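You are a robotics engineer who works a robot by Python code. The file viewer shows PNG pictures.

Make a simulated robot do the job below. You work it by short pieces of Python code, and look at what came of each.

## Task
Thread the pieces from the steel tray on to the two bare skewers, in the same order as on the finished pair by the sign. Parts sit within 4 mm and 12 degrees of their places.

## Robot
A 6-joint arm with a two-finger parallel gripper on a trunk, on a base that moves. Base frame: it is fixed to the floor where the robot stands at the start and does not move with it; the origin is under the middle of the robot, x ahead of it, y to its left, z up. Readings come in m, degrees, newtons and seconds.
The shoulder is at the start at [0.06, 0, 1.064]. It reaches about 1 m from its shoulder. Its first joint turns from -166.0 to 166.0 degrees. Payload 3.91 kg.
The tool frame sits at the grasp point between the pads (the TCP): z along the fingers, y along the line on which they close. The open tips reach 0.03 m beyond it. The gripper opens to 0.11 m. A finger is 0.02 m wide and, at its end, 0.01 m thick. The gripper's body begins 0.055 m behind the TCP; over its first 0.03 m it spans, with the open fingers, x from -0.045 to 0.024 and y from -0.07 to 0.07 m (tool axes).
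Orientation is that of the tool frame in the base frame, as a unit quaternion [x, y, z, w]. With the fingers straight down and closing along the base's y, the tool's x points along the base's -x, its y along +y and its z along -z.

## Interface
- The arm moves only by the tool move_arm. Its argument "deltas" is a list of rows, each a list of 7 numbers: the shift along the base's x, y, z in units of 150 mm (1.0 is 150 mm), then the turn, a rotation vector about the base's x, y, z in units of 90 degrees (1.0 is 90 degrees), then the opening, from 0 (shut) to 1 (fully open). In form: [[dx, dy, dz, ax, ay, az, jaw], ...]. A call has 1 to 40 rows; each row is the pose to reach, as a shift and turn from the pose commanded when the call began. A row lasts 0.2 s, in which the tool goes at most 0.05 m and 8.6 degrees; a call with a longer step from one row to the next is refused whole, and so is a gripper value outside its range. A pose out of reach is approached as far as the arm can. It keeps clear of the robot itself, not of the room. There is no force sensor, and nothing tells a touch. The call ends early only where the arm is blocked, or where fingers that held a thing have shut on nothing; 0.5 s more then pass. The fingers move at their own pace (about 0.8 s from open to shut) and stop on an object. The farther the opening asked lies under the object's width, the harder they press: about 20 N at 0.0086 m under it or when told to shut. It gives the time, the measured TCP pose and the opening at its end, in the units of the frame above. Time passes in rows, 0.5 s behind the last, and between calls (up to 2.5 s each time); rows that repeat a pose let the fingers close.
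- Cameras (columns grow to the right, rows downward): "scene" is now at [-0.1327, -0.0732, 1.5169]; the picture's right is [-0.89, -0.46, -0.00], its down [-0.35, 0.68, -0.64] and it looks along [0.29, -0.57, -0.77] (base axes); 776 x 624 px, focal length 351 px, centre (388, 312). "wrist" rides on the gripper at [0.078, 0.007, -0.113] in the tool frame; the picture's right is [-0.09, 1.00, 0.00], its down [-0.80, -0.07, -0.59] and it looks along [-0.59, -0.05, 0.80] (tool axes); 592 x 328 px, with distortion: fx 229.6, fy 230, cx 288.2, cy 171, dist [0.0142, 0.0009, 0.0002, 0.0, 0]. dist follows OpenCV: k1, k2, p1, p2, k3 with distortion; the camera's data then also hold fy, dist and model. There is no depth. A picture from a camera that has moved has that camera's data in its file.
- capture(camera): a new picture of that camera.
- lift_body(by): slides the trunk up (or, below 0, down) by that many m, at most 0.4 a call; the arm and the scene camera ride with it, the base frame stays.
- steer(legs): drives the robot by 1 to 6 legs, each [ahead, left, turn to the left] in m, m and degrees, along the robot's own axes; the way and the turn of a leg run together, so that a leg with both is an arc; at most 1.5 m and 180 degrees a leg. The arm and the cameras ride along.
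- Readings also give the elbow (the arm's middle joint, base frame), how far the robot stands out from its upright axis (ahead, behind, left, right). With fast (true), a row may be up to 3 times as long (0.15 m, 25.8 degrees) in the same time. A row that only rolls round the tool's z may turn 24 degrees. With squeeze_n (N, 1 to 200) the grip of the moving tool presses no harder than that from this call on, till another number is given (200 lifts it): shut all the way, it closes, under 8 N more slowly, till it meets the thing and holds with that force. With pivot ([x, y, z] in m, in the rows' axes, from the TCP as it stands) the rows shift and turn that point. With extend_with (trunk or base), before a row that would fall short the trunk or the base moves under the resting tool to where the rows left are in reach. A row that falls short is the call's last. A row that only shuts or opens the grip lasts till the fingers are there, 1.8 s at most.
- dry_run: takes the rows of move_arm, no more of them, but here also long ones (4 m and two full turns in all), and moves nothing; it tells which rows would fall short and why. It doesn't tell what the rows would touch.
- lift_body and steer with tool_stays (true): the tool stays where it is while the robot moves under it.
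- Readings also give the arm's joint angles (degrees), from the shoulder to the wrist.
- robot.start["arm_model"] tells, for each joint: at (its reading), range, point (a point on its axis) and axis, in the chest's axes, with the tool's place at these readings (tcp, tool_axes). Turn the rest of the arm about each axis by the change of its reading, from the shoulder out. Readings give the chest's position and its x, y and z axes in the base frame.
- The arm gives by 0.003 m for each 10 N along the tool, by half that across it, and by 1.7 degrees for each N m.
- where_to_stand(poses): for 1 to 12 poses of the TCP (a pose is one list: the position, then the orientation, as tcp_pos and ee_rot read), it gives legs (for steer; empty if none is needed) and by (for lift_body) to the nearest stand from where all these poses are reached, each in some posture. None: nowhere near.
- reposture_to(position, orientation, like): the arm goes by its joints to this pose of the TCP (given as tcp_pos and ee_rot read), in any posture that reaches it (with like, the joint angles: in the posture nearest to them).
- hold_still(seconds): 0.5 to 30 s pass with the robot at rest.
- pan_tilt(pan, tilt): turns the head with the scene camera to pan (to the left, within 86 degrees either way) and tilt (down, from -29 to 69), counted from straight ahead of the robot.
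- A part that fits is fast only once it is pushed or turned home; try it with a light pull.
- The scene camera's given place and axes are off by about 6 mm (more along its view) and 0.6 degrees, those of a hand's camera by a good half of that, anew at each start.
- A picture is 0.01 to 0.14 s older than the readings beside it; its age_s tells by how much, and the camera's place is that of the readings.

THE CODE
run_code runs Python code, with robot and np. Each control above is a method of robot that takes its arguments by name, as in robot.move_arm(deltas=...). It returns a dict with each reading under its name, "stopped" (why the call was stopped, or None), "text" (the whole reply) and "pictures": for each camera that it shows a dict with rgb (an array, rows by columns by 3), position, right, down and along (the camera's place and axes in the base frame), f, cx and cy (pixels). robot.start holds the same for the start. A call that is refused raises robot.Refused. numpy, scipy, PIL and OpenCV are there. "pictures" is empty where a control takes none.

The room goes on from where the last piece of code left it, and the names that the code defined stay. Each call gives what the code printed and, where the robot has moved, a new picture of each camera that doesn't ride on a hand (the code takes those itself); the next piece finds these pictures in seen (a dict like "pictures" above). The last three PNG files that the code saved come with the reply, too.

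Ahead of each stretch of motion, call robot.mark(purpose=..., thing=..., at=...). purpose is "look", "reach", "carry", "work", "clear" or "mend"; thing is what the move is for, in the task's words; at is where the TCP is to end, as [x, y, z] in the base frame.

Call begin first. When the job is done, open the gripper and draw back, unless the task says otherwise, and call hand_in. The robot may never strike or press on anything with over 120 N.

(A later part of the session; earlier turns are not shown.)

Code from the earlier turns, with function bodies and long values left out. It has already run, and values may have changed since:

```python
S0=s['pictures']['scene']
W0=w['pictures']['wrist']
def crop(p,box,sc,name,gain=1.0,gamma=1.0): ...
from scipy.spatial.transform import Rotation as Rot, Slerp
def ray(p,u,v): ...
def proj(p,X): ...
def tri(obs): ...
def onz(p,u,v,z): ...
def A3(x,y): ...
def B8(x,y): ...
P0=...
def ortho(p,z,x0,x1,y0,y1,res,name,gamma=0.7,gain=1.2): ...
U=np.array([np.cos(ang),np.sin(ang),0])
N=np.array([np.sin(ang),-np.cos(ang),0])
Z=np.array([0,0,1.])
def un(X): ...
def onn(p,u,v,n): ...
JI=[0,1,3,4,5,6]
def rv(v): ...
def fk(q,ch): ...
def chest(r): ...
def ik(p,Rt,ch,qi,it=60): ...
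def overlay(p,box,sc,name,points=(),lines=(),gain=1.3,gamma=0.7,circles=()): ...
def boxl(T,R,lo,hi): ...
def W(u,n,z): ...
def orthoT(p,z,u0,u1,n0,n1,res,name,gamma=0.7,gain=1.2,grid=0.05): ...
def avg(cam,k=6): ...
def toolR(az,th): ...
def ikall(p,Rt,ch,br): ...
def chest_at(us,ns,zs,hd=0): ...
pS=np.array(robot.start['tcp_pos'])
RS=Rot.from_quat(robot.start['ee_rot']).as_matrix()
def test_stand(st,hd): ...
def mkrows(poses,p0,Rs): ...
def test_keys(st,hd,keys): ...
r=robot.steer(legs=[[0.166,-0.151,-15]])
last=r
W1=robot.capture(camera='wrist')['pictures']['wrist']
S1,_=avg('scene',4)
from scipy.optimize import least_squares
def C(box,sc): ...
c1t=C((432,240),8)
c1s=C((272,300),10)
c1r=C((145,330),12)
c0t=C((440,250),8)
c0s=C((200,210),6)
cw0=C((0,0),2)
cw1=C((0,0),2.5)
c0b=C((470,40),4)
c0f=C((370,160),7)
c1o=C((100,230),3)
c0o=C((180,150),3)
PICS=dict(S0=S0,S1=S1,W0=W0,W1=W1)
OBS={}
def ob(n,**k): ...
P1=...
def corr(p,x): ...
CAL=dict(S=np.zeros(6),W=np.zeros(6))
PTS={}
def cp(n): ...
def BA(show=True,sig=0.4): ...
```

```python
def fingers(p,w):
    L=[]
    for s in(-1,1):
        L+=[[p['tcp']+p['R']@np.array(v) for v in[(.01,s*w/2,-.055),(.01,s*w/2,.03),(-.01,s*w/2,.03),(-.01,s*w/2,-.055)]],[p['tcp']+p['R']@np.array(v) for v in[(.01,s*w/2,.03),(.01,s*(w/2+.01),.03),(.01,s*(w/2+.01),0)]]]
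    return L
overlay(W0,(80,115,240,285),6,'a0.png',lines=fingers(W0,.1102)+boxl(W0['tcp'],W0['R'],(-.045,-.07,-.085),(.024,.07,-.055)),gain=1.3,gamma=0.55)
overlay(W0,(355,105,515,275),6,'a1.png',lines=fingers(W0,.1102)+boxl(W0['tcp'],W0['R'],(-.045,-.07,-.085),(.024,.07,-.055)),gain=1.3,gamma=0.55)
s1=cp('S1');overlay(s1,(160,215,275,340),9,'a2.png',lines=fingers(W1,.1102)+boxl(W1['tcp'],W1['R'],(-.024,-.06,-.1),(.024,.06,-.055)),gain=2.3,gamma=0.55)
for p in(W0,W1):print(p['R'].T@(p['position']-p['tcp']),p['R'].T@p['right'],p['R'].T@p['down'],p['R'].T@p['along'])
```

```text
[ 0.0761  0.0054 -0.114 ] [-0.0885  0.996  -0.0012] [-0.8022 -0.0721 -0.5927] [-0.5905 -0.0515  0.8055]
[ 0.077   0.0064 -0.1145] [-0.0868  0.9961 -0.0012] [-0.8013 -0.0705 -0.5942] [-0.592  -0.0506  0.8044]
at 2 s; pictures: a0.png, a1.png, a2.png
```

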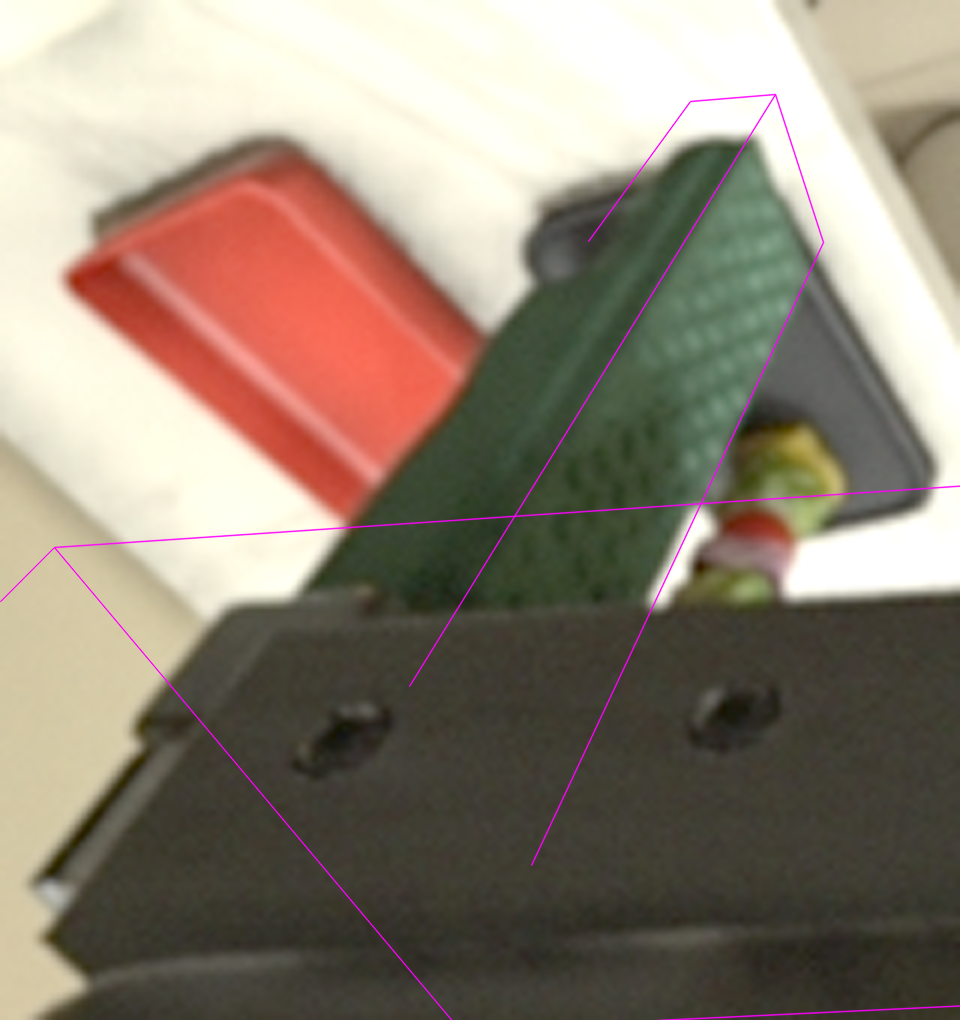

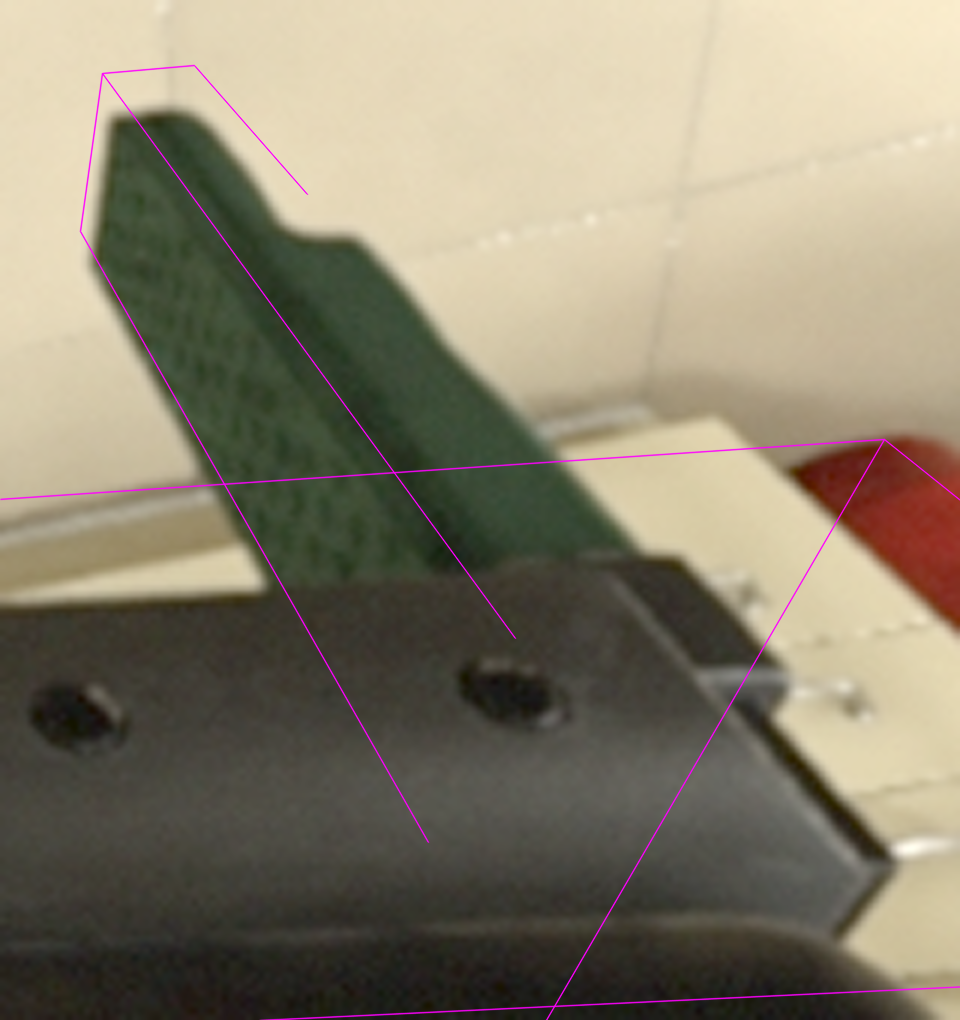

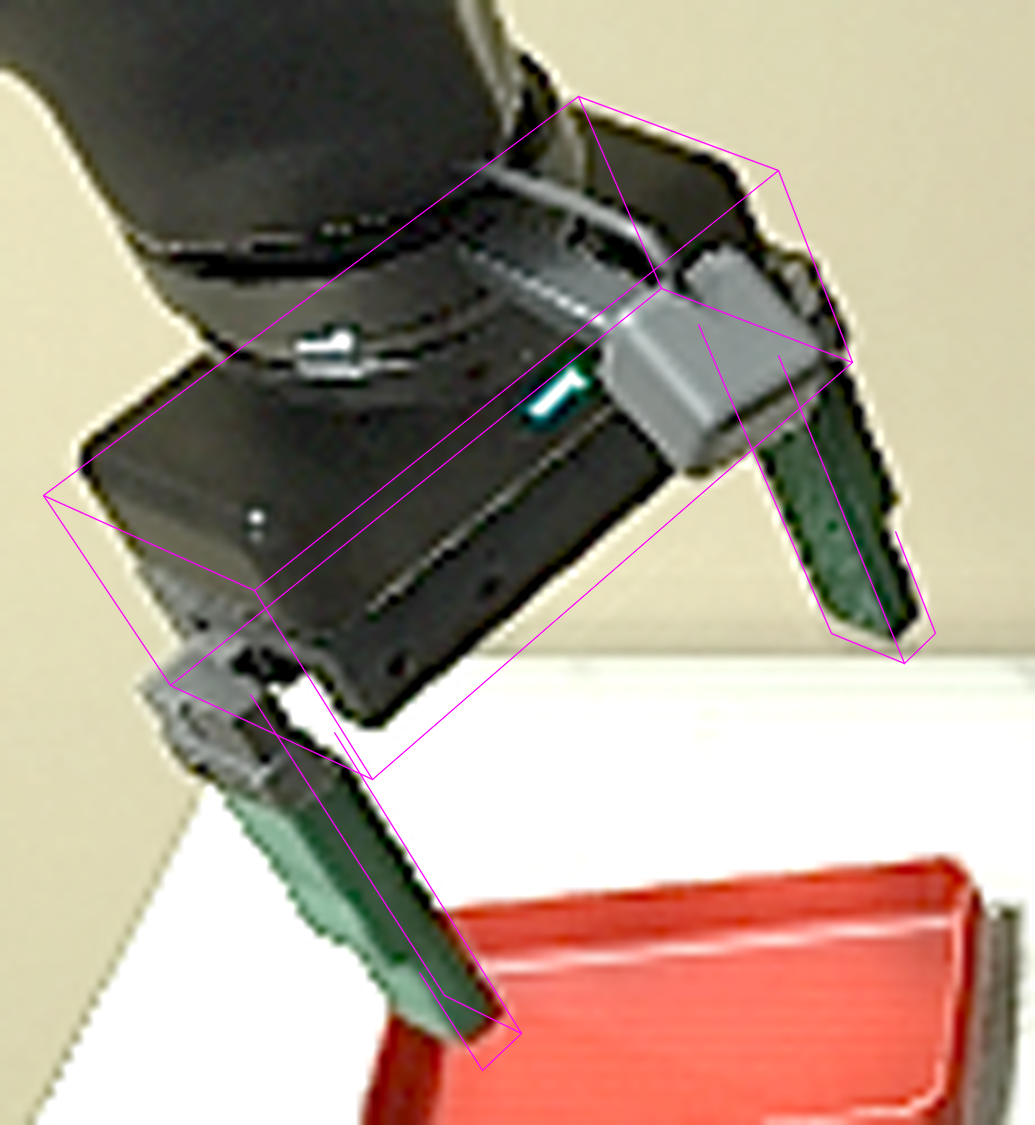

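```python
from scipy.interpolate import PchipInterpolator, CubicSpline
cL=C((80,115),6);cR=C((355,105),6)
FT={(-1,1):cL(755,138),(-1,-1):cL(815,280),(1,1):cR(112,118),(1,-1):cR(93,263)}
for (s,sx),uv in FT.items():
    o,d=ray(W1,*uv);o=W1['R'].T@(o-W1['tcp']);d=W1['R'].T@d
    print(s,sx,o+d*(s*.0551-o[1])/d[1])
# filter outline
FC=np.array([-0.058,0.805]);FR=0.115
th_=np.linspace(0,2*np.pi,60)
overlay(cp('S1'),(330,200,480,385),6,'a.png',lines=[[W(FC[0]+FR*np.cos(t),FC[1]+FR*np.sin(t),z) for t in th_] for z in(0.742,0.88,1.01)])
LF=0.026
def toolpts(w):
    P=[]
    for s in(-1,1):
        for z in(LF,0.01,0.0,-0.02,-0.05):
            for x in(-.01,.01): P.append((x,s*(w/2+(0.01 if z>0.005 else 0.016)),z,0));P.append((x,s*w/2,z,0))
    hw=max(0.056,w/2+0.016)
    for y in np.linspace(-hw,hw,9):
        for z in(-.055,-.08,-.105):
            for x in(-.045,-.024,0,.024):P.append((x,y,z,0))
    P+=[(0.085,0.007,-0.123,0.024),(0.05,0.005,-0.125,0.015),(0,0,-.125,.038),(0,0,-.16,.042),(0,0,-.205,.052)]
    return np.array(P)
def robpts(q,ch,w):
    x,R,pts,axs,_=fk(q,ch);T=toolpts(w)
    P=[np.c_[x+T[:,:3]@R.T,T[:,3]]]
    e=pts[5]+axs[5]*0.065
    P.append([np.r_[e+(pts[4]-e)*s,0.045+0.015*s] for s in np.linspace(0,1,6)]);P.append([np.r_[pts[3],0.085]])
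    P.append([np.r_[pts[1]+(pts[3]-pts[1])*s,0.1] for s in np.linspace(0.3,1,4)])
    return np.vstack(P)
def dbox(P,lo,hi):
    d=np.maximum(np.array(lo)-P,P-np.array(hi));return np.linalg.norm(np.maximum(d,0),axis=1)+np.minimum(d.max(1),0)
def dcyl(P,c,r,zt):
    d=np.c_[np.hypot(P[:,0]-c[0],P[:,1]-c[1])-r,P[:,2]-zt];return np.linalg.norm(np.maximum(d,0),axis=1)+np.minimum(d.max(1),0)
ENV=dict(filter=lambda P:dcyl(P,FC,FR,1.04),tap=lambda P:dbox(P,(-.075,.645,.74),(-.04,.71,.83)),ledge=lambda P:dbox(P,(-.62,.738,1.025),(-.176,.96,1.32)),wall=lambda P:np.minimum(.945-P[:,1],P[:,0]+.61),
 table=lambda P:dbox(P,(-.61,.555,.7),(.56,.95,.742)),sign=lambda P:dbox(P,(.065,.75,.74),(.23,.92,.9)),ref=lambda P:dbox(P,(.35,.605,.74),(.485,.66,.897)),skL=lambda P:dcyl(P,(.172,.631),.003,.896),skR=lambda P:dcyl(P,(.092,.631),.003,.896))
ST=dict(p=np.array(last['tcp_pos']),R=Rot.from_quat(last['ee_rot']).as_matrix(),g=1.0);LOG=[]
def check(poses,show=True):
    ch=chest(last);q=np.array(last['joint angles']);m={k:9 for k in ENV};Q=[q]
    for p,R,g in poses:
        q,e=ik(p,R,ch,q);Q.append(q)
        if e>1e-3:print('IK fail',e)
        P=robpts(q,ch,max(g*.11,.03));Pn=np.c_[P[:,:3]@U,P[:,:3]@N,P[:,2]]
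        for k,f in ENV.items():m[k]=min(m[k],(f(Pn)-P[:,3]).min())
    Q=np.array(Q)[:,JI]
    if show:print(len(poses),'rows; clear',{k:round(float(v),3) for k,v in m.items() if v<0.12},'\n qmin',Q.min(0).round(),'qmax',Q.max(0).round(),'dq',np.abs(np.diff(Q,axis=0)).max(0).round(),'end',Q[-1].round())
    return m,Q
def retime(fn,v=0.042,w=7.5,acc=0.014,vend=None,M=400):
    ss=np.linspace(0,1,M);PP=[fn(s) for s in ss]
    d=np.array([max(np.linalg.norm(b[0]-a[0]),np.degrees(Rot.from_matrix(b[1]@a[1].T).magnitude())*v/w,1e-7) for a,b in zip(PP[:-1],PP[1:])])
    L=np.r_[0,np.cumsum(d)];mid=(L[1:]+L[:-1])/2
    vel=np.minimum(v,np.sqrt(2*acc*np.minimum(mid,(L[-1]-mid)*(1 if vend is None else vend))))
    t=np.r_[0,np.cumsum(d/vel)];n=max(1,int(np.ceil(t[-1])))
    return [fn(np.interp(t[-1]*k/n,t,ss)) for k in range(1,n+1)]
def run(poses,**kw):
    global last
    r=robot.move_arm(deltas=mkrows(poses,ST['p'],ST['R']),**kw);last=r
    if r['stopped']:
        print('STOPPED',r['text']);ST.update(p=np.array(r['tcp_pos']),R=Rot.from_quat(r['ee_rot']).as_matrix(),g=poses[-1][2])
    else: ST.update(p=poses[-1][0].copy(),R=poses[-1][1].copy(),g=poses[-1][2])
    Rm=Rot.from_quat(r['ee_rot']).as_matrix()
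    print('t',r['t'],'err mm',((np.array(r['tcp_pos'])-ST['p'])*1e3).round(1),'deg',np.degrees(Rot.from_matrix(Rm@ST['R'].T).as_rotvec()).round(2),'grip',r['grip_width'],'q',r['joint angles'],'chest z',r['chest position'][2])
    LOG.append((dict(ST),{k:v for k,v in r.items() if k!='pictures'}));return r
def snap(name,k=3):
    p,_=avg('wrist',k);p['tcp']=np.array(last['tcp_pos']);p['R']=Rot.from_quat(last['ee_rot']).as_matrix();p['pc']=ST['p'].copy();p['Rc']=ST['R'].copy();p['w']=last['grip_width'];p['q']=last['joint angles'];PICS[name]=p;return p
ch=chest(last);qa=np.array(last['joint angles'])
pB=W(0.0,0.56,0.99);RB=toolR(25,38)
qb,e=ikall(pB,RB,ch,(70,40,90));print(qb,e)
xa,Ra,*_=fk(qa,ch)
def fn(s):
    x,R,*_=fk(qa+(qb-qa)*s,ch)
    return (ST['p']+(pB-ST['p'])*s,rv(Rot.from_matrix(ST['R']@Ra.T).as_rotvec()*(1-s))@R,1-0.5*s)
poses=retime(fn,w=8.2,acc=0.02);check(poses)
print(robot.dry_run(deltas=mkrows(poses,ST['p'],ST['R']))['text'])
```

```text
-1 1 [ 0.0084 -0.0551  0.023 ]
-1 -1 [-0.013  -0.0551  0.0262]
1 1 [0.0093 0.0551 0.0211]
1 -1 [-0.0082  0.0551  0.0205]
[100.5462  23.0688   0.     111.8039  56.7374  40.8307  74.2401] 3.095855680219358e-07
29 rows; clear {'filter': 0.086, 'skL': 0.119, 'skR': 0.104} 
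 qmin [ 42.  19.  98.   0.  41. -42.] qmax [101.  23. 112.  57.  62.  74.] dq [2. 0. 1. 2. 1. 5.] end [101.  23. 112.  57.  41.  74.]
every row is in reach
at 2 s; pictures: scene, a.png
```

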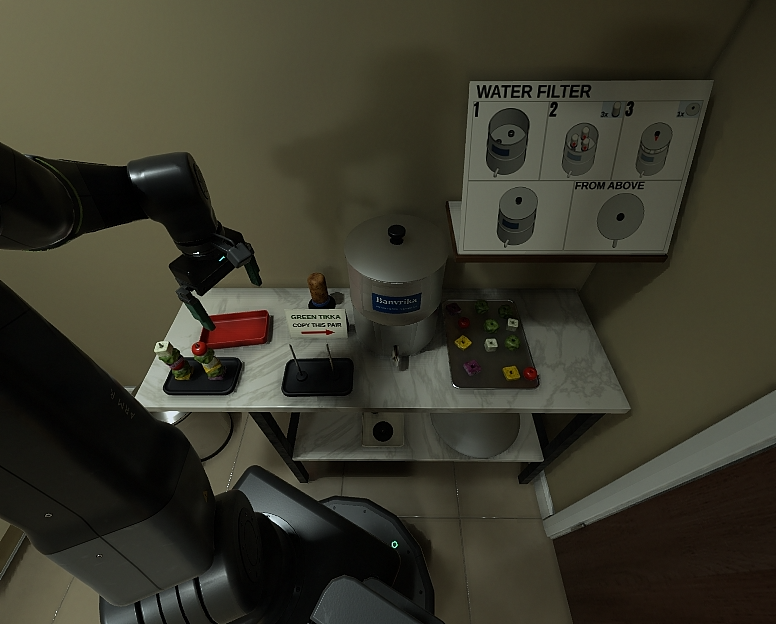

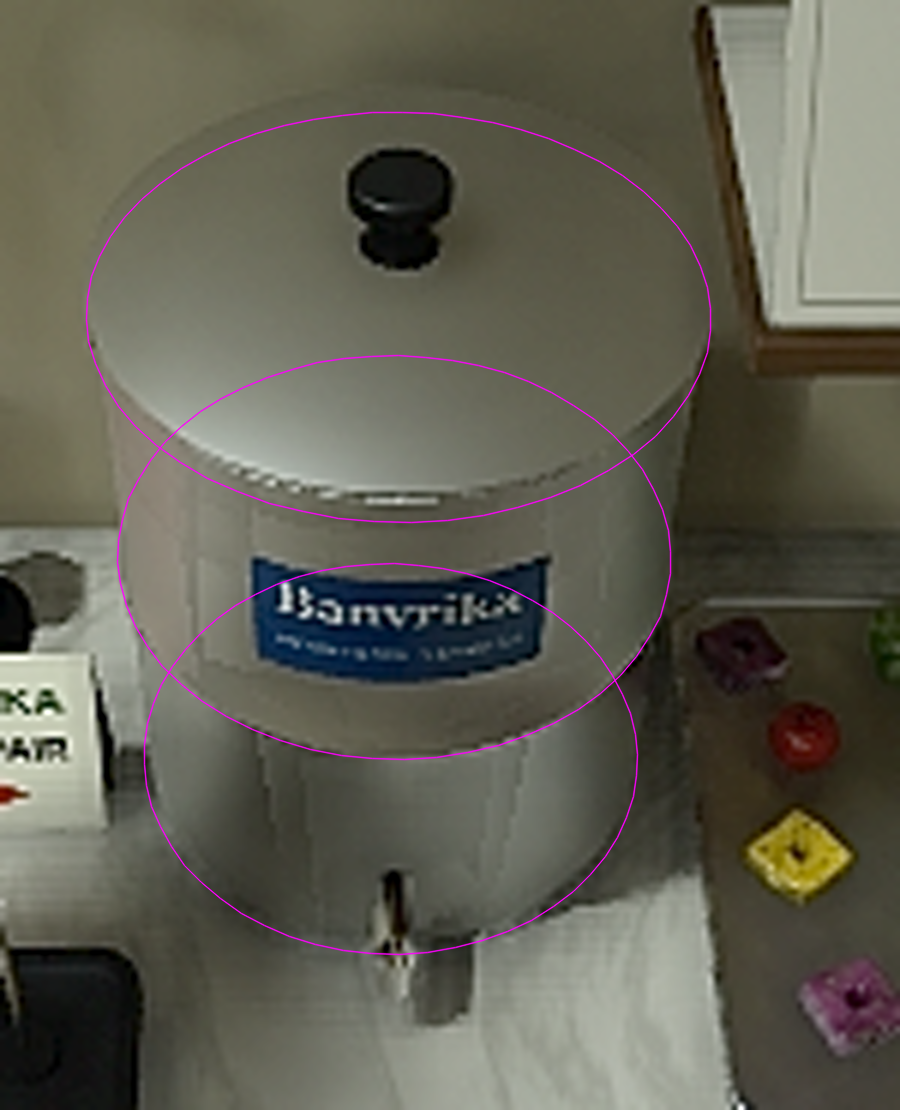

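```python
FC=np.array([-0.058,0.808])
robot.mark(purpose='reach',thing='yellow pepper piece on the steel tray',at=list(map(float,W(-0.244,0.727,0.77))))
r=run(poses)
W2=snap('W2');crop(W2,(0,0,592,328),2.5,'a.png',1,0.8)
print(W2['R'].T@(W2['position']-W2['tcp']),W2['Rc'].T@(W2['position']-W2['pc']))
```

```text
t 8.8 err mm [ 0.1 -0.5  0.6] deg [0.08 0.16 0.11] grip 0.0558 q [100.3, 22.8, 0.0, 111.9, 56.5, 40.8, 74.6] chest z 1.0632
[ 0.0799  0.0076 -0.113 ] [ 0.081   0.0076 -0.113 ]
at 9 s; pictures: scene, a.png
```

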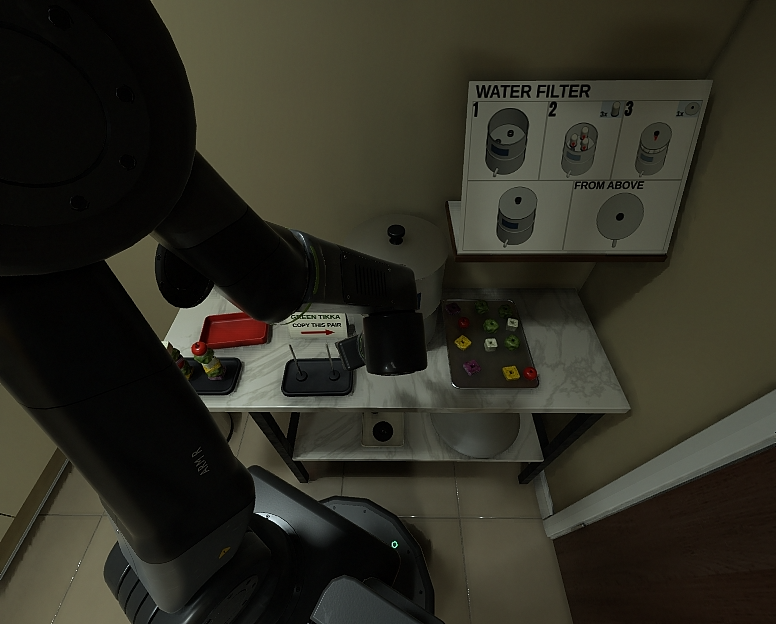

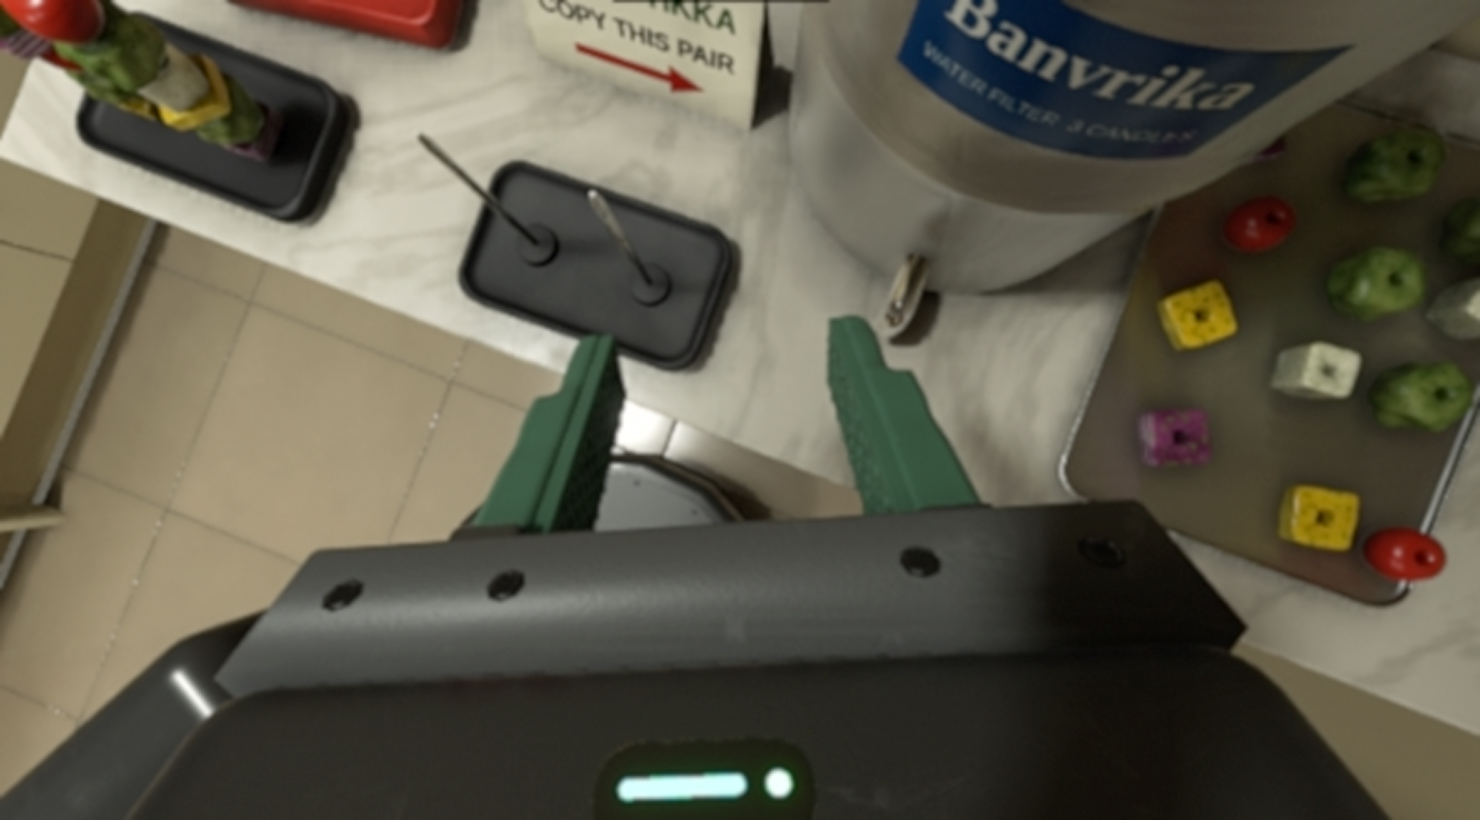

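```python
def azth(R):
    z=R[:,2];x=R[:,0];th=np.degrees(np.arccos(-z[2]));f=np.cross(Z,R[:,1]);return np.degrees(np.arctan2(f@U,f@N)),th
def fwd(az): return np.sin(np.radians(az))*U+np.cos(np.radians(az))*N
def path(wps,**kw):
    """wps: list of (p, az, th, g); smooth path from the commanded pose"""
    a0,t0=azth(ST['R']);K=np.array([np.r_[un(ST['p']),a0,t0,ST['g']]]+[np.r_[un(p),a,t,g] for p,a,t,g in wps])
    d=np.maximum(np.linalg.norm(np.diff(K[:,:3],axis=0),axis=1),1e-4);s=np.r_[0,np.cumsum(d)]/d.sum()
    f=PchipInterpolator(s,K)
    def fn(x):
        k=f(x);return (W(*k[:3]),toolR(k[3],k[4]),float(np.clip(k[5],0,1)))
    return retime(fn,**kw)
print(azth(ST['R']))
c=PTS['ye_b'].copy();c[2]=0
poses=path([(W(-0.16,0.62,0.93),36,38,0.48),(c-fwd(42)*0.03+Z*0.84,42,38,0.48)])
m,Q=check(poses)
if min(m.values())>0.02:
    r=run(poses);W3=snap('W3');crop(W3,(0,0,592,328),2.5,'a.png',1,0.8)
    print(W3['R'].T@(W3['position']-W3['tcp']),W3['Rc'].T@(W3['position']-W3['pc']))
crop(W2,(150,0,330,150),7,'b.png',1.2,0.7);crop(W2,(420,30,592,250),6,'c.png',1.5,0.7)
```

```text
(np.float64(24.999982346278365), np.float64(38.000003203684))
11 rows; clear {'filter': 0.071, 'tap': 0.097, 'ledge': 0.021, 'table': 0.071, 'skR': 0.113} 
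 qmin [100.  23.  54.  43.  41.  66.] qmax [112.  68. 112.  56.  65.  75.] dq [3. 6. 8. 2. 3. 2.] end [111.  68.  54.  43.  65.  69.]
t 11.4 err mm [-0.5 -0.4 -0.1] deg [0.13 0.33 0.17] grip 0.0529 q [110.5, 67.4, 0.0, 54.7, 42.5, 64.9, 69.0] chest z 1.0647
[ 0.0806  0.007  -0.1137] [ 0.0811  0.0074 -0.1133]
at 11 s; pictures: scene, a.png, b.png, c.png
```

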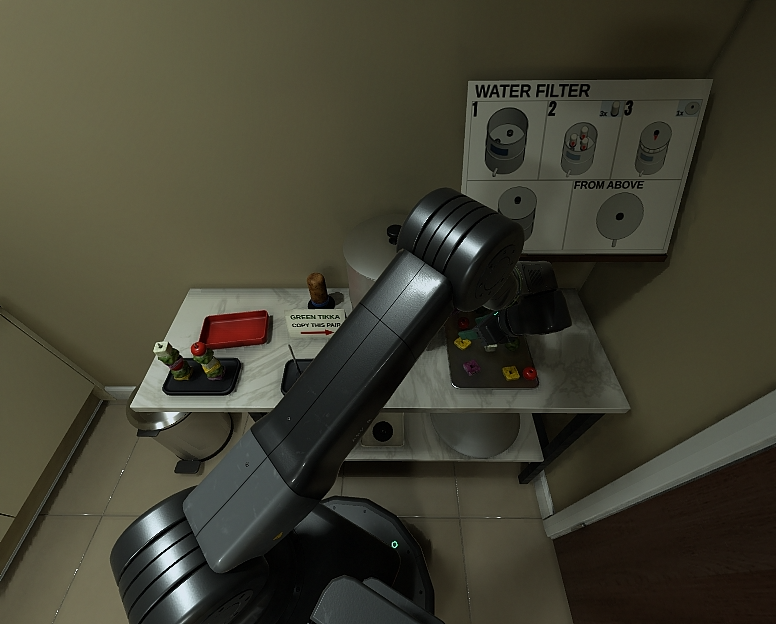

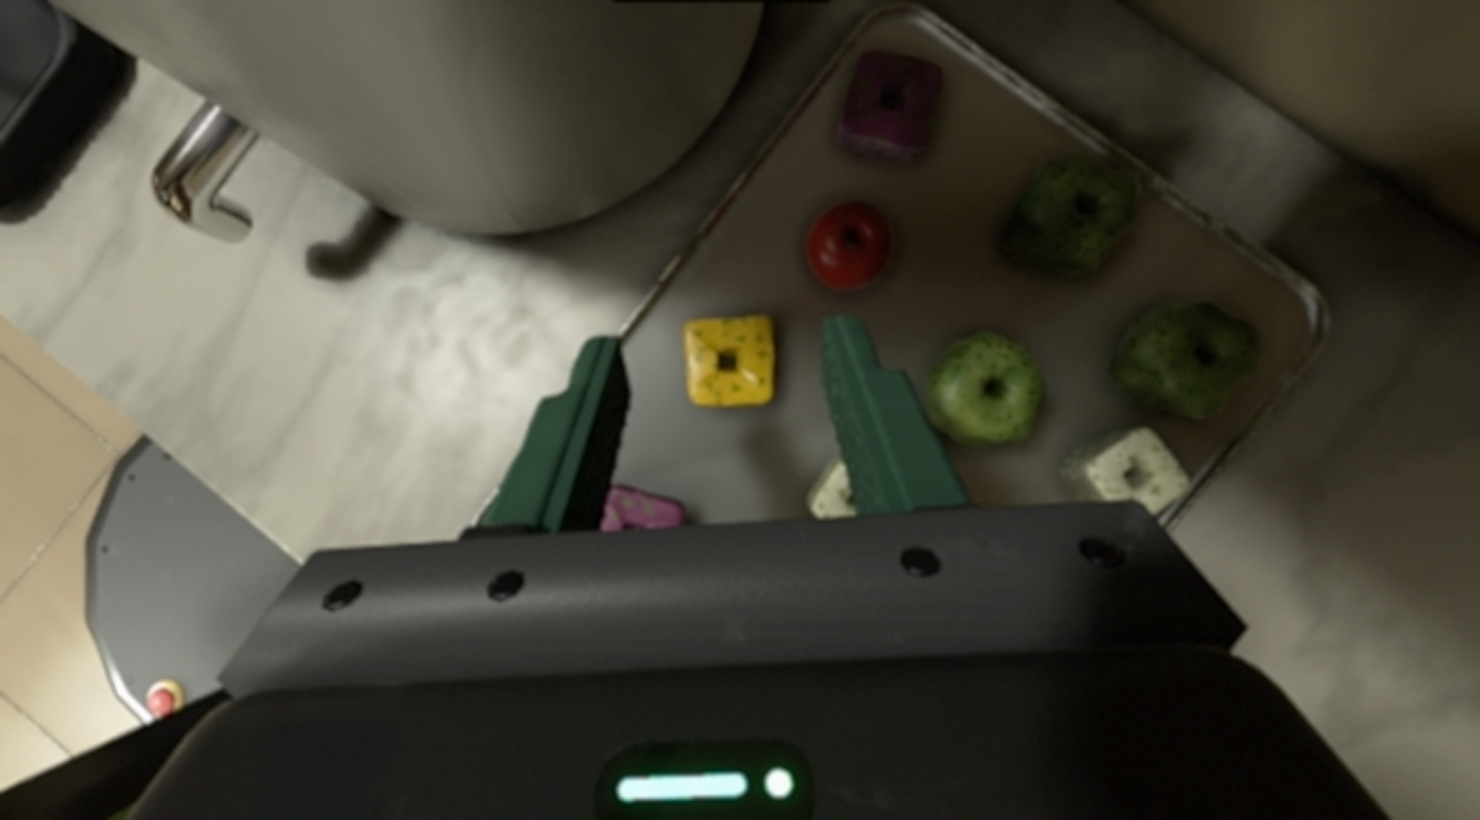

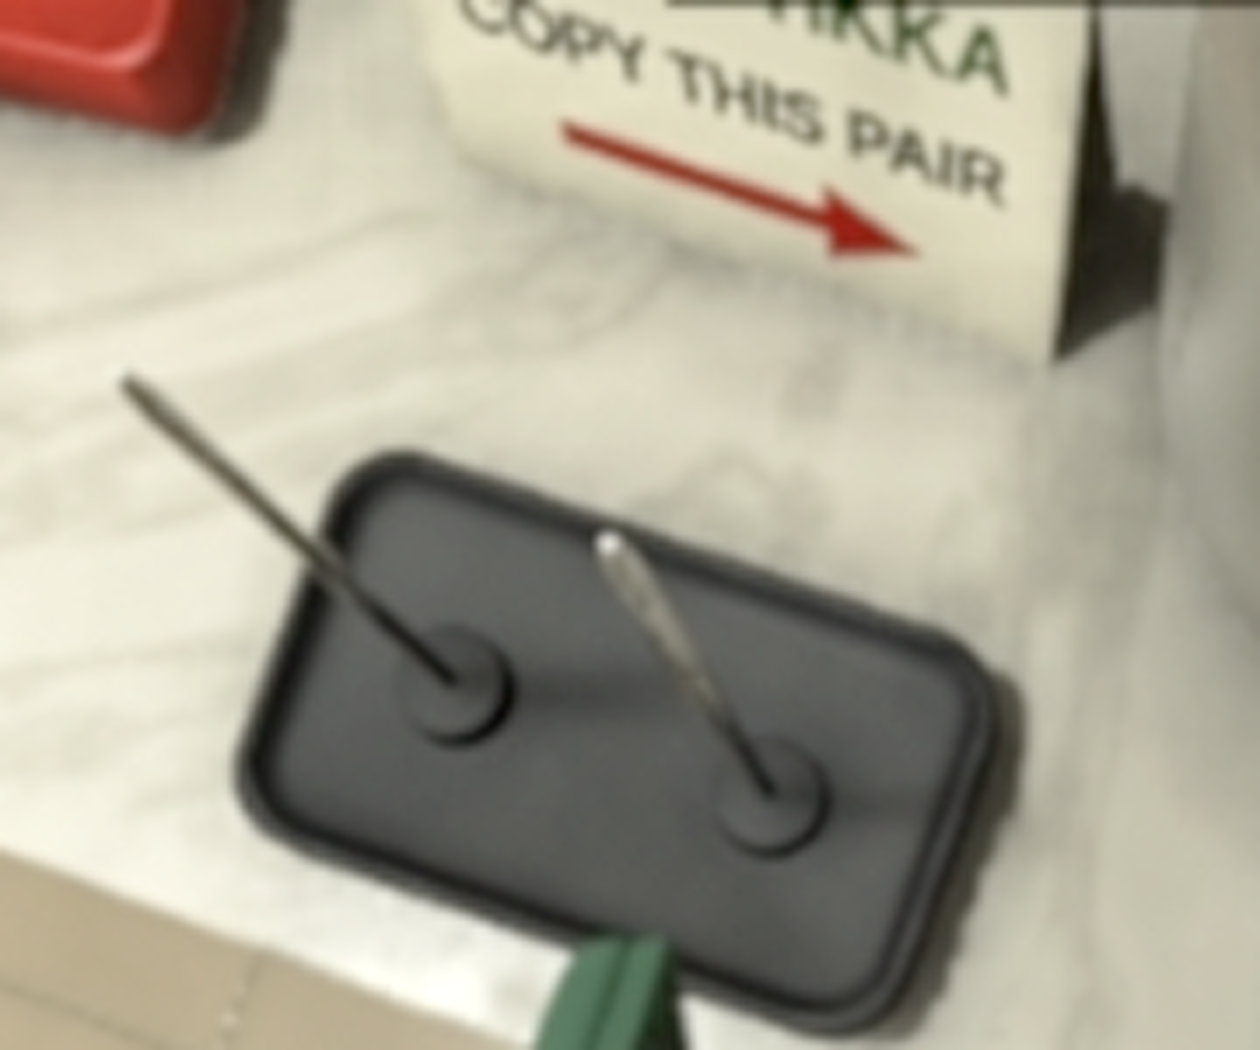

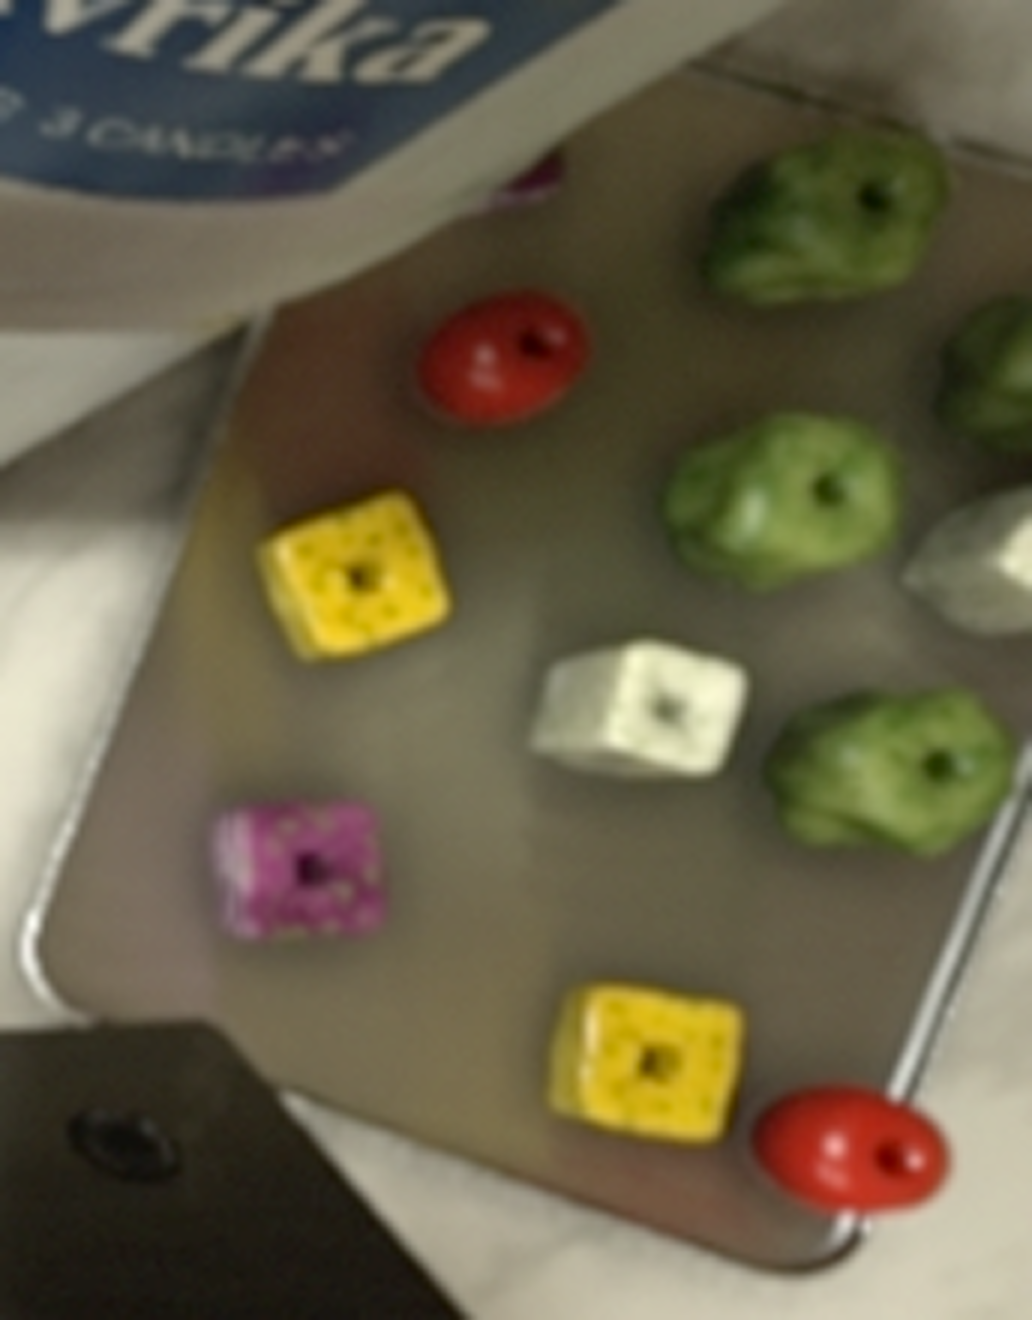

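```python
c2a=C((150,0),7);c2b=C((420,30),6)
ob('tipL',W2=c2a(126,379));ob('baseL',W2=c2a(453,684));ob('baseR',W2=c2a(772,795));ob('arrow',W2=c2a(922,255));ob('arrowtail',W2=c2a(563,131))
ob('tipR',W2=c2a(607,541),S1=c1s(551,437))
for k,xy in dict(gr_b1=(874,197),tom_b=(538,342),gr_m=(828,490),ye_b=(362,577),pa_f=(668,709),gr_f=(940,765),on_f=(311,868),ye_f=(658,1063),tom_f=(897,1158)).items(): ob(k,W2=c2b(*xy))
for k,xy in dict(gr_b1=(1087,203),tom_b=(851,236),gr_m=(992,387),ye_b=(727,361),on_b=(893,97),gr_b2=(1206,354),pa_b=(1133,475)).items(): ob(k,W3=cw1(*xy))
BA()
crop(W3,(240,0,400,175),7,'a.png',1.6,0.6);crop(W3,(360,50,540,220),7,'b.png',1.6,0.6)
for s,l in LOG: print(np.array(l['tcp_pos'])-s['p'],l['chest position'],l['chest axes'][2])
for p in (W0,W1,W2,W3): print(p['position']-p['tcp']-p['R']@np.array([.078,.007,-.113]), np.degrees(Rot.from_matrix(p['R'].T@np.c_[p['right'],p['down'],p['along']]).as_rotvec()))
```

```text
S [-0.1023  1.4274 -4.4245] [-0.2626 -0.2028 -0.0507] sd [2.2 2.4 2.5] [0.12 0.12 0.09]
W [-1.8174 -2.8942  0.5999] [-0.1755  0.0866  0.0209] sd [0.7 1.  2.8] [0.11 0.1  0.08]
on_b [-0.2265  0.8483  0.7603] {'S1': [0.1, -0.1], 'S0': [-0.1, 0.1], 'W3': [-0.0, -0.0]}
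tom_b [-0.2469  0.794   0.7703] {'S1': [-0.1, 0.3], 'S0': [0.3, 0.2], 'W2': [0.1, 0.1], 'W3': [-0.0, -0.2]}
ye_b [-0.2378  0.7322  0.7559] {'S1': [0.0, -0.0], 'S0': [0.1, -0.3], 'W2': [-0.1, 0.2], 'W3': [0.0, -0.0]}
on_f [-0.2514  0.6575  0.7573] {'S1': [0.0, 0.0], 'S0': [-0.2, 0.2], 'W2': [0.1, -0.0]}
gr_b1 [-0.3057  0.8525  0.7696] {'S1': [0.0, -0.1], 'S0': [-0.0, 0.1], 'W2': [0.0, -0.2], 'W3': [-0.0, 0.1]}
gr_b2 [-0.3667  0.8312  0.7752] {'S1': [0.7, -0.1], 'S0': [0.1, -0.2], 'W3': [-0.2, -0.1]}
gr_m [-0.319   0.7806  0.7722] {'S1': [-0.1, -0.0], 'S0': [0.2, 0.1], 'W2': [0.0, 0.1], 'W3': [-0.0, -0.1]}
gr_f [-0.3652  0.7277  0.7712] {'S1': [-0.0, -0.0], 'S0': [0.0, 0.0], 'W2': [0.0, 0.0]}
pa_b [-0.3767  0.7865  0.7692] {'S1': [-0.4, 0.3], 'S0': [-0.5, 0.1], 'W3': [0.2, 0.1]}
pa_f [-0.3072  0.7207  0.7685] {'S1': [0.1, 0.2], 'S0': [-0.2, -0.0], 'W2': [0.1, -0.1]}
ye_f [-0.3446  0.6409  0.7571] {'S1': [0.0, -0.0], 'S0': [0.2, -0.3], 'W2': [-0.2, 0.1]}
tom_f [-0.3891  0.6363  0.7699] {'S1': [0.1, -0.1], 'S0': [0.1, -0.1], 'W2': [-0.1, 0.1]}
tipL [0.1713 0.6304 0.8926] {'S0': [-0.2, -0.4], 'S1': [0.2, 0.2], 'W0': [0.5, 0.2], 'W1': [-0.4, -0.5], 'W2': [-0.1, -0.3]}
baseL [0.1709 0.6304 0.7587] {'S0': [0.0, 0.0], 'S1': [0.1, 0.1], 'W0': [-0.2, 0.8], 'W1': [0.7, -0.3], 'W2': [0.6, -0.2]}
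baseR [0.0912 0.6312 0.7598] {'S0': [0.2, 0.2], 'S1': [0.3, -0.1], 'W0': [-0.1, 0.2], 'W2': [-0.2, 0.1]}
arrow [0.1036 0.7603 0.7601] {'S0': [-0.2, 0.4], 'S1': [-0.6, 0.0], 'W0': [0.1, -0.3], 'W1': [-0.5, 0.1], 'W2': [-0.1, -0.0]}
arrowtail [0.1933 0.7589 0.7602] {'S0': [-0.1, -0.4], 'S1': [-0.1, -0.1], 'W0': [0.2, -0.2], 'W1': [-0.4, 0.1], 'W2': [-0.1, 0.3]}
signTL [0.2257 0.7787 0.8322] {'S0': [0.2, -0.3], 'S1': [0.4, 0.5], 'W0': [-0.2, -0.2], 'W1': [0.4, 0.5]}
signTR [0.0705 0.7794 0.8346] {'S0': [-0.1, 0.4], 'S1': [-0.2, -0.0], 'W1': [-0.2, 0.0]}
refLtop [0.4555 0.6322 0.8822] {'S1': [-0.3, -0.2], 'W1': [-0.0, -0.3]}
refRtop [0.3757 0.6325 0.8816] {'S0': [0.4, -0.1], 'S1': [0.1, 0.5], 'W1': [0.1, 0.3]}
ledgeFLb [-0.1788  0.7397  1.0301] {'S0': [-0.1, 0.1], 'S1': [0.1, -0.1]}
boardBL [-0.1818  0.7411  1.0497] {'S0': [-0.2, 0.1], 'S1': [0.1, -0.2]}
boardTL [-0.1812  0.8866  1.3096] {'S0': [0.2, -0.5], 'S1': [-0.2, 0.4]}
boardTR [-0.6018  0.8955  1.3081] {'S0': [-0.0, 0.1], 'S1': [0.0, -0.1]}
knob [-0.059   0.8001  1.0641] {'S0': [0.1, -0.0], 'S1': [-0.0, 0.0]}
tBR [-0.6146  0.9436  0.7384] {'S0': [-0.4, 0.4], 'S1': [0.3, -0.5]}
tFR [-0.5999  0.5459  0.7555] {'S0': [-0.1, 0.1], 'S1': [0.1, -0.1]}
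tipR [0.0921 0.632  0.8941] {'W2': [0.2, 0.2], 'S1': [-0.6, -0.4]}
[ 0.0001 -0.0005  0.0006] [0.1455, -0.1731, 1.0632] [-0.0009, -0.0008, 1.0]
[-0.0005 -0.0004 -0.0001] [0.1433, -0.1743, 1.0647] [-0.002, -0.002, 1.0]
[ 0.0019 -0.0016  0.001 ] [-27.5606 -30.0052  91.5753]
[ 0.0009 -0.0008  0.0015] [-27.6555 -30.0615  91.4565]
[ 0.0005 -0.0016  0.0012] [-27.4701 -30.0954  91.5164]
[ 0.0013 -0.001   0.0022] [-27.6173 -30.0656  91.5751]
at 11 s; pictures: a.png, b.png
```

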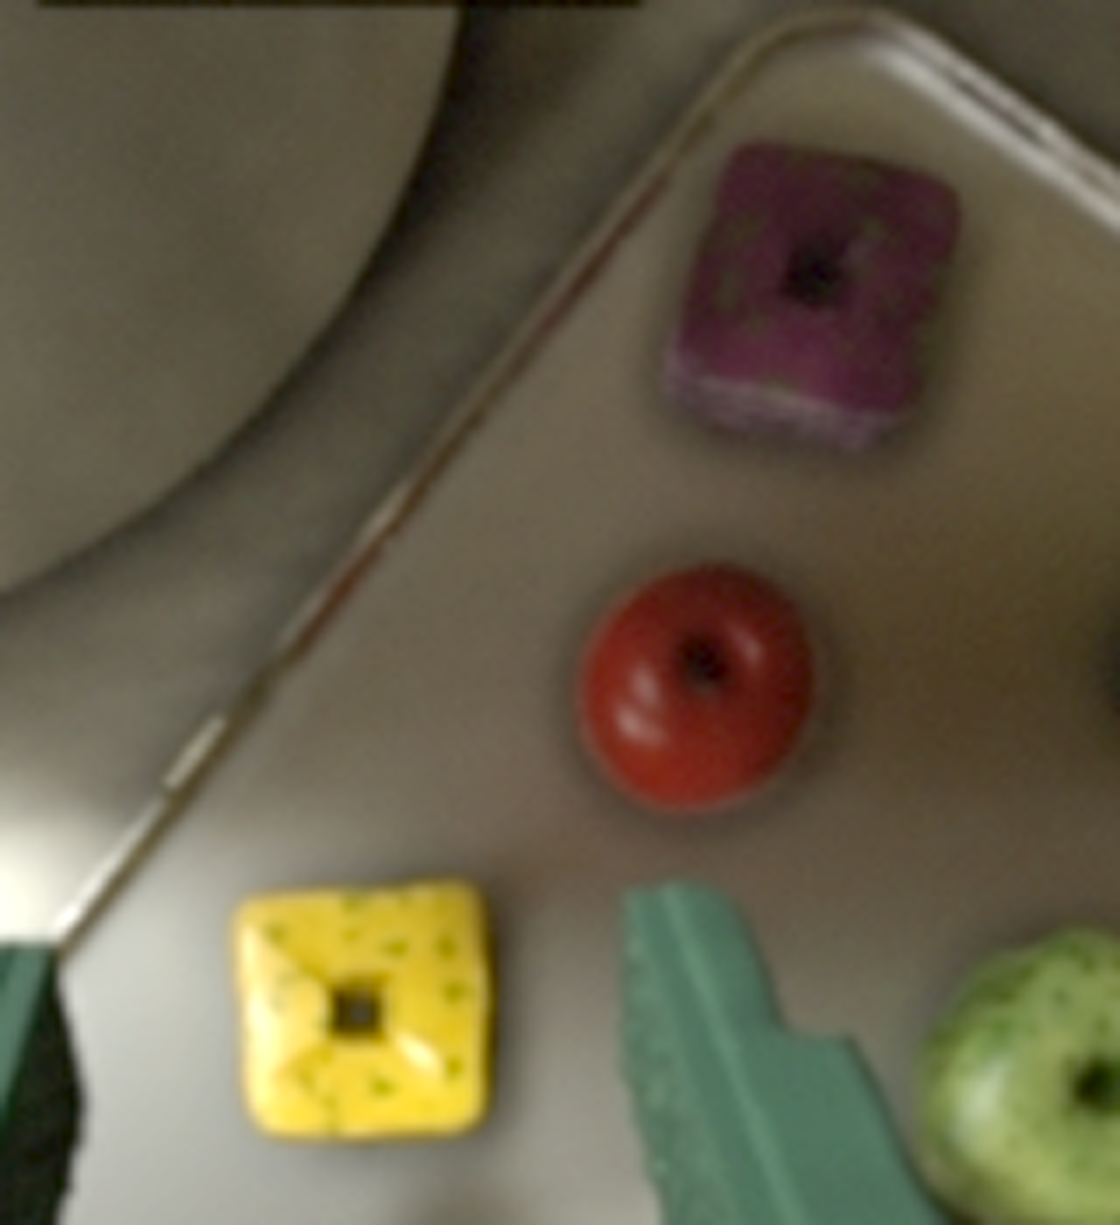

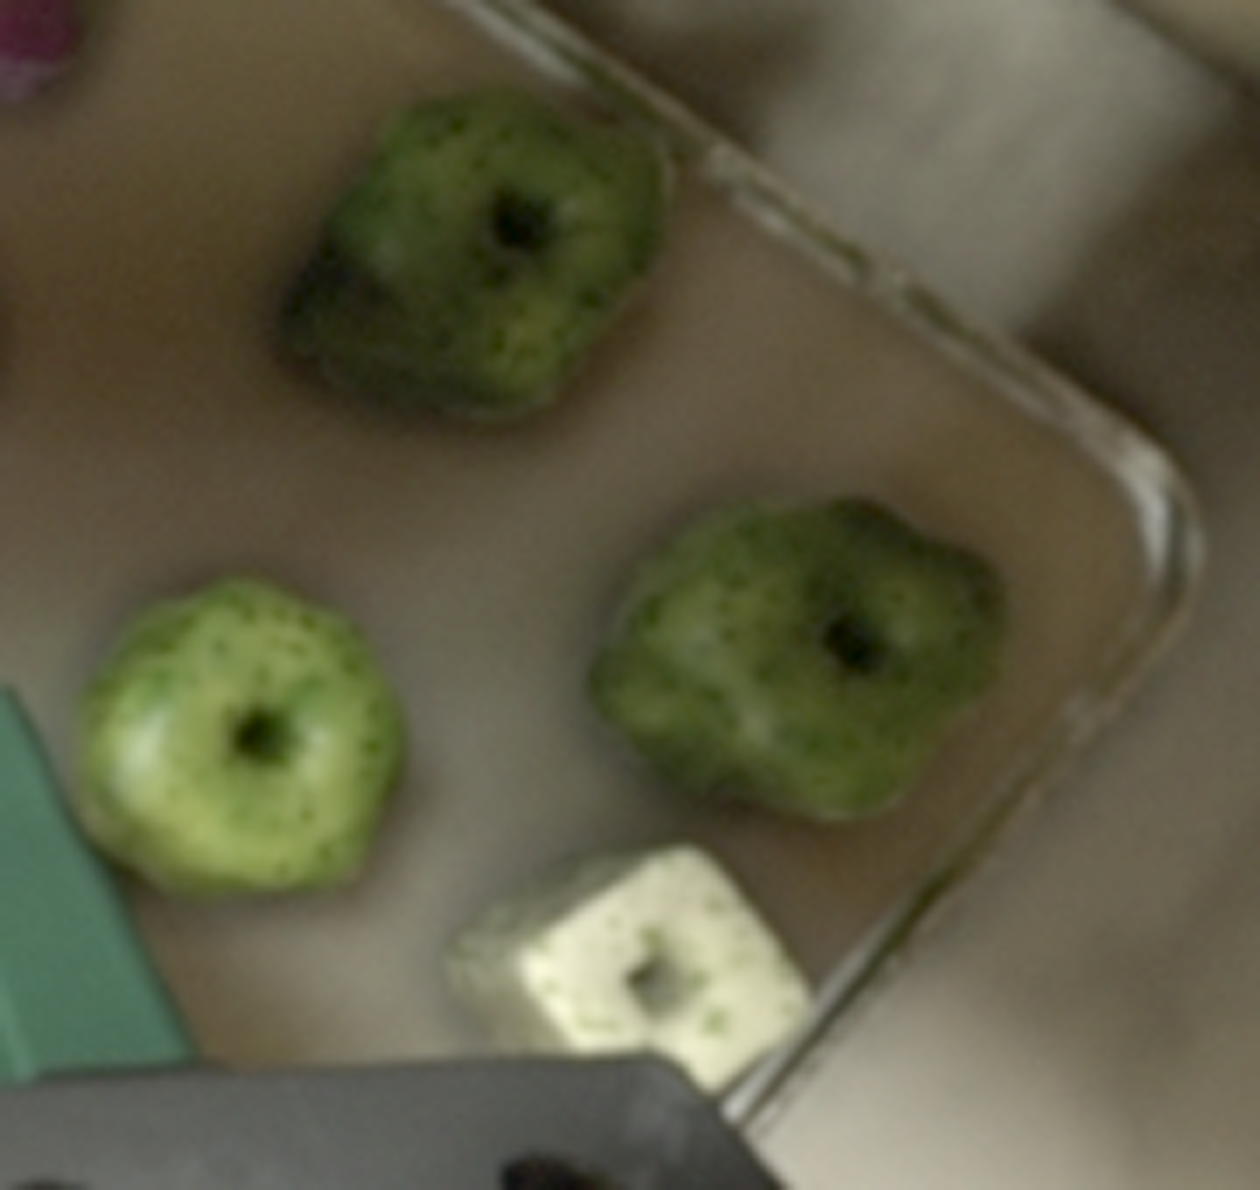

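```python
Bt=Rot.from_matrix([p['R'].T@np.c_[p['right'],p['down'],p['along']] for p in (W0,W1,W2,W3)]).mean().as_matrix();CT=np.array([.078,.007,-.113])
def tool(p):
    B=Rot.from_matrix(np.c_[p['right'],p['down'],p['along']]).as_matrix();R=B@Bt.T
    return np.array(p['position'])-R@CT,R
def toolray(n,uv):
    t,R=tool(PICS[n]);o,d=ray(cp(n),*uv);return R.T@(o-t),R.T@d
for sx in(1,-1):
    (o,d1),(o,d2)=toolray('W0',FT[(-1,sx)]),toolray('W0',FT[(1,sx)])
    s=np.linalg.lstsq(np.c_[-d1,d2],np.array([0,.1102,0]),rcond=None)[0];print(sx,o+d1*s[0],o+d2*s[1])
def sq(c,az,a,z0,z1):
    f=fwd(az);l=np.cross(Z,f);c=c*np.array([1,1,0])
    return boxl(c,np.c_[f,l,Z],(-a/2,-a/2,z0),(a/2,a/2,z1))
L=sq(PTS['pa_f'],3,.027,.745,.769)+sq(PTS['ye_b'],41,.034,.745,.756)+sq(PTS['ye_f'],11,.034,.745,.756)+sq(PTS['on_f'],22,.032,.745,.757)
overlay(cp('W2'),(445,100,565,230),9,'a.png',lines=L,gain=1.4)
overlay(cp('S1'),(450,325,545,390),12,'b.png',lines=L,gain=1.4)
orthoT(cp('W3'),.757,-.42,-.15,.62,.9,.00025,'c.png',.6,1.5)
t,R=tool(W3);print(t-ST['p'],np.degrees(Rot.from_matrix(R@ST['R'].T).as_rotvec()),azth(R))
```

```text
1 [ 0.0117 -0.0557  0.0257] [0.0116 0.0545 0.0257]
-1 [-0.0083 -0.0549  0.0269] [-0.0076  0.0553  0.0274]
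[ 0.0007 -0.0013  0.0021] [0.1445 0.3519 0.1197] (np.float64(42.11994725568409), np.float64(37.63037581578097))
at 11 s; pictures: a.png, b.png, c.png
```

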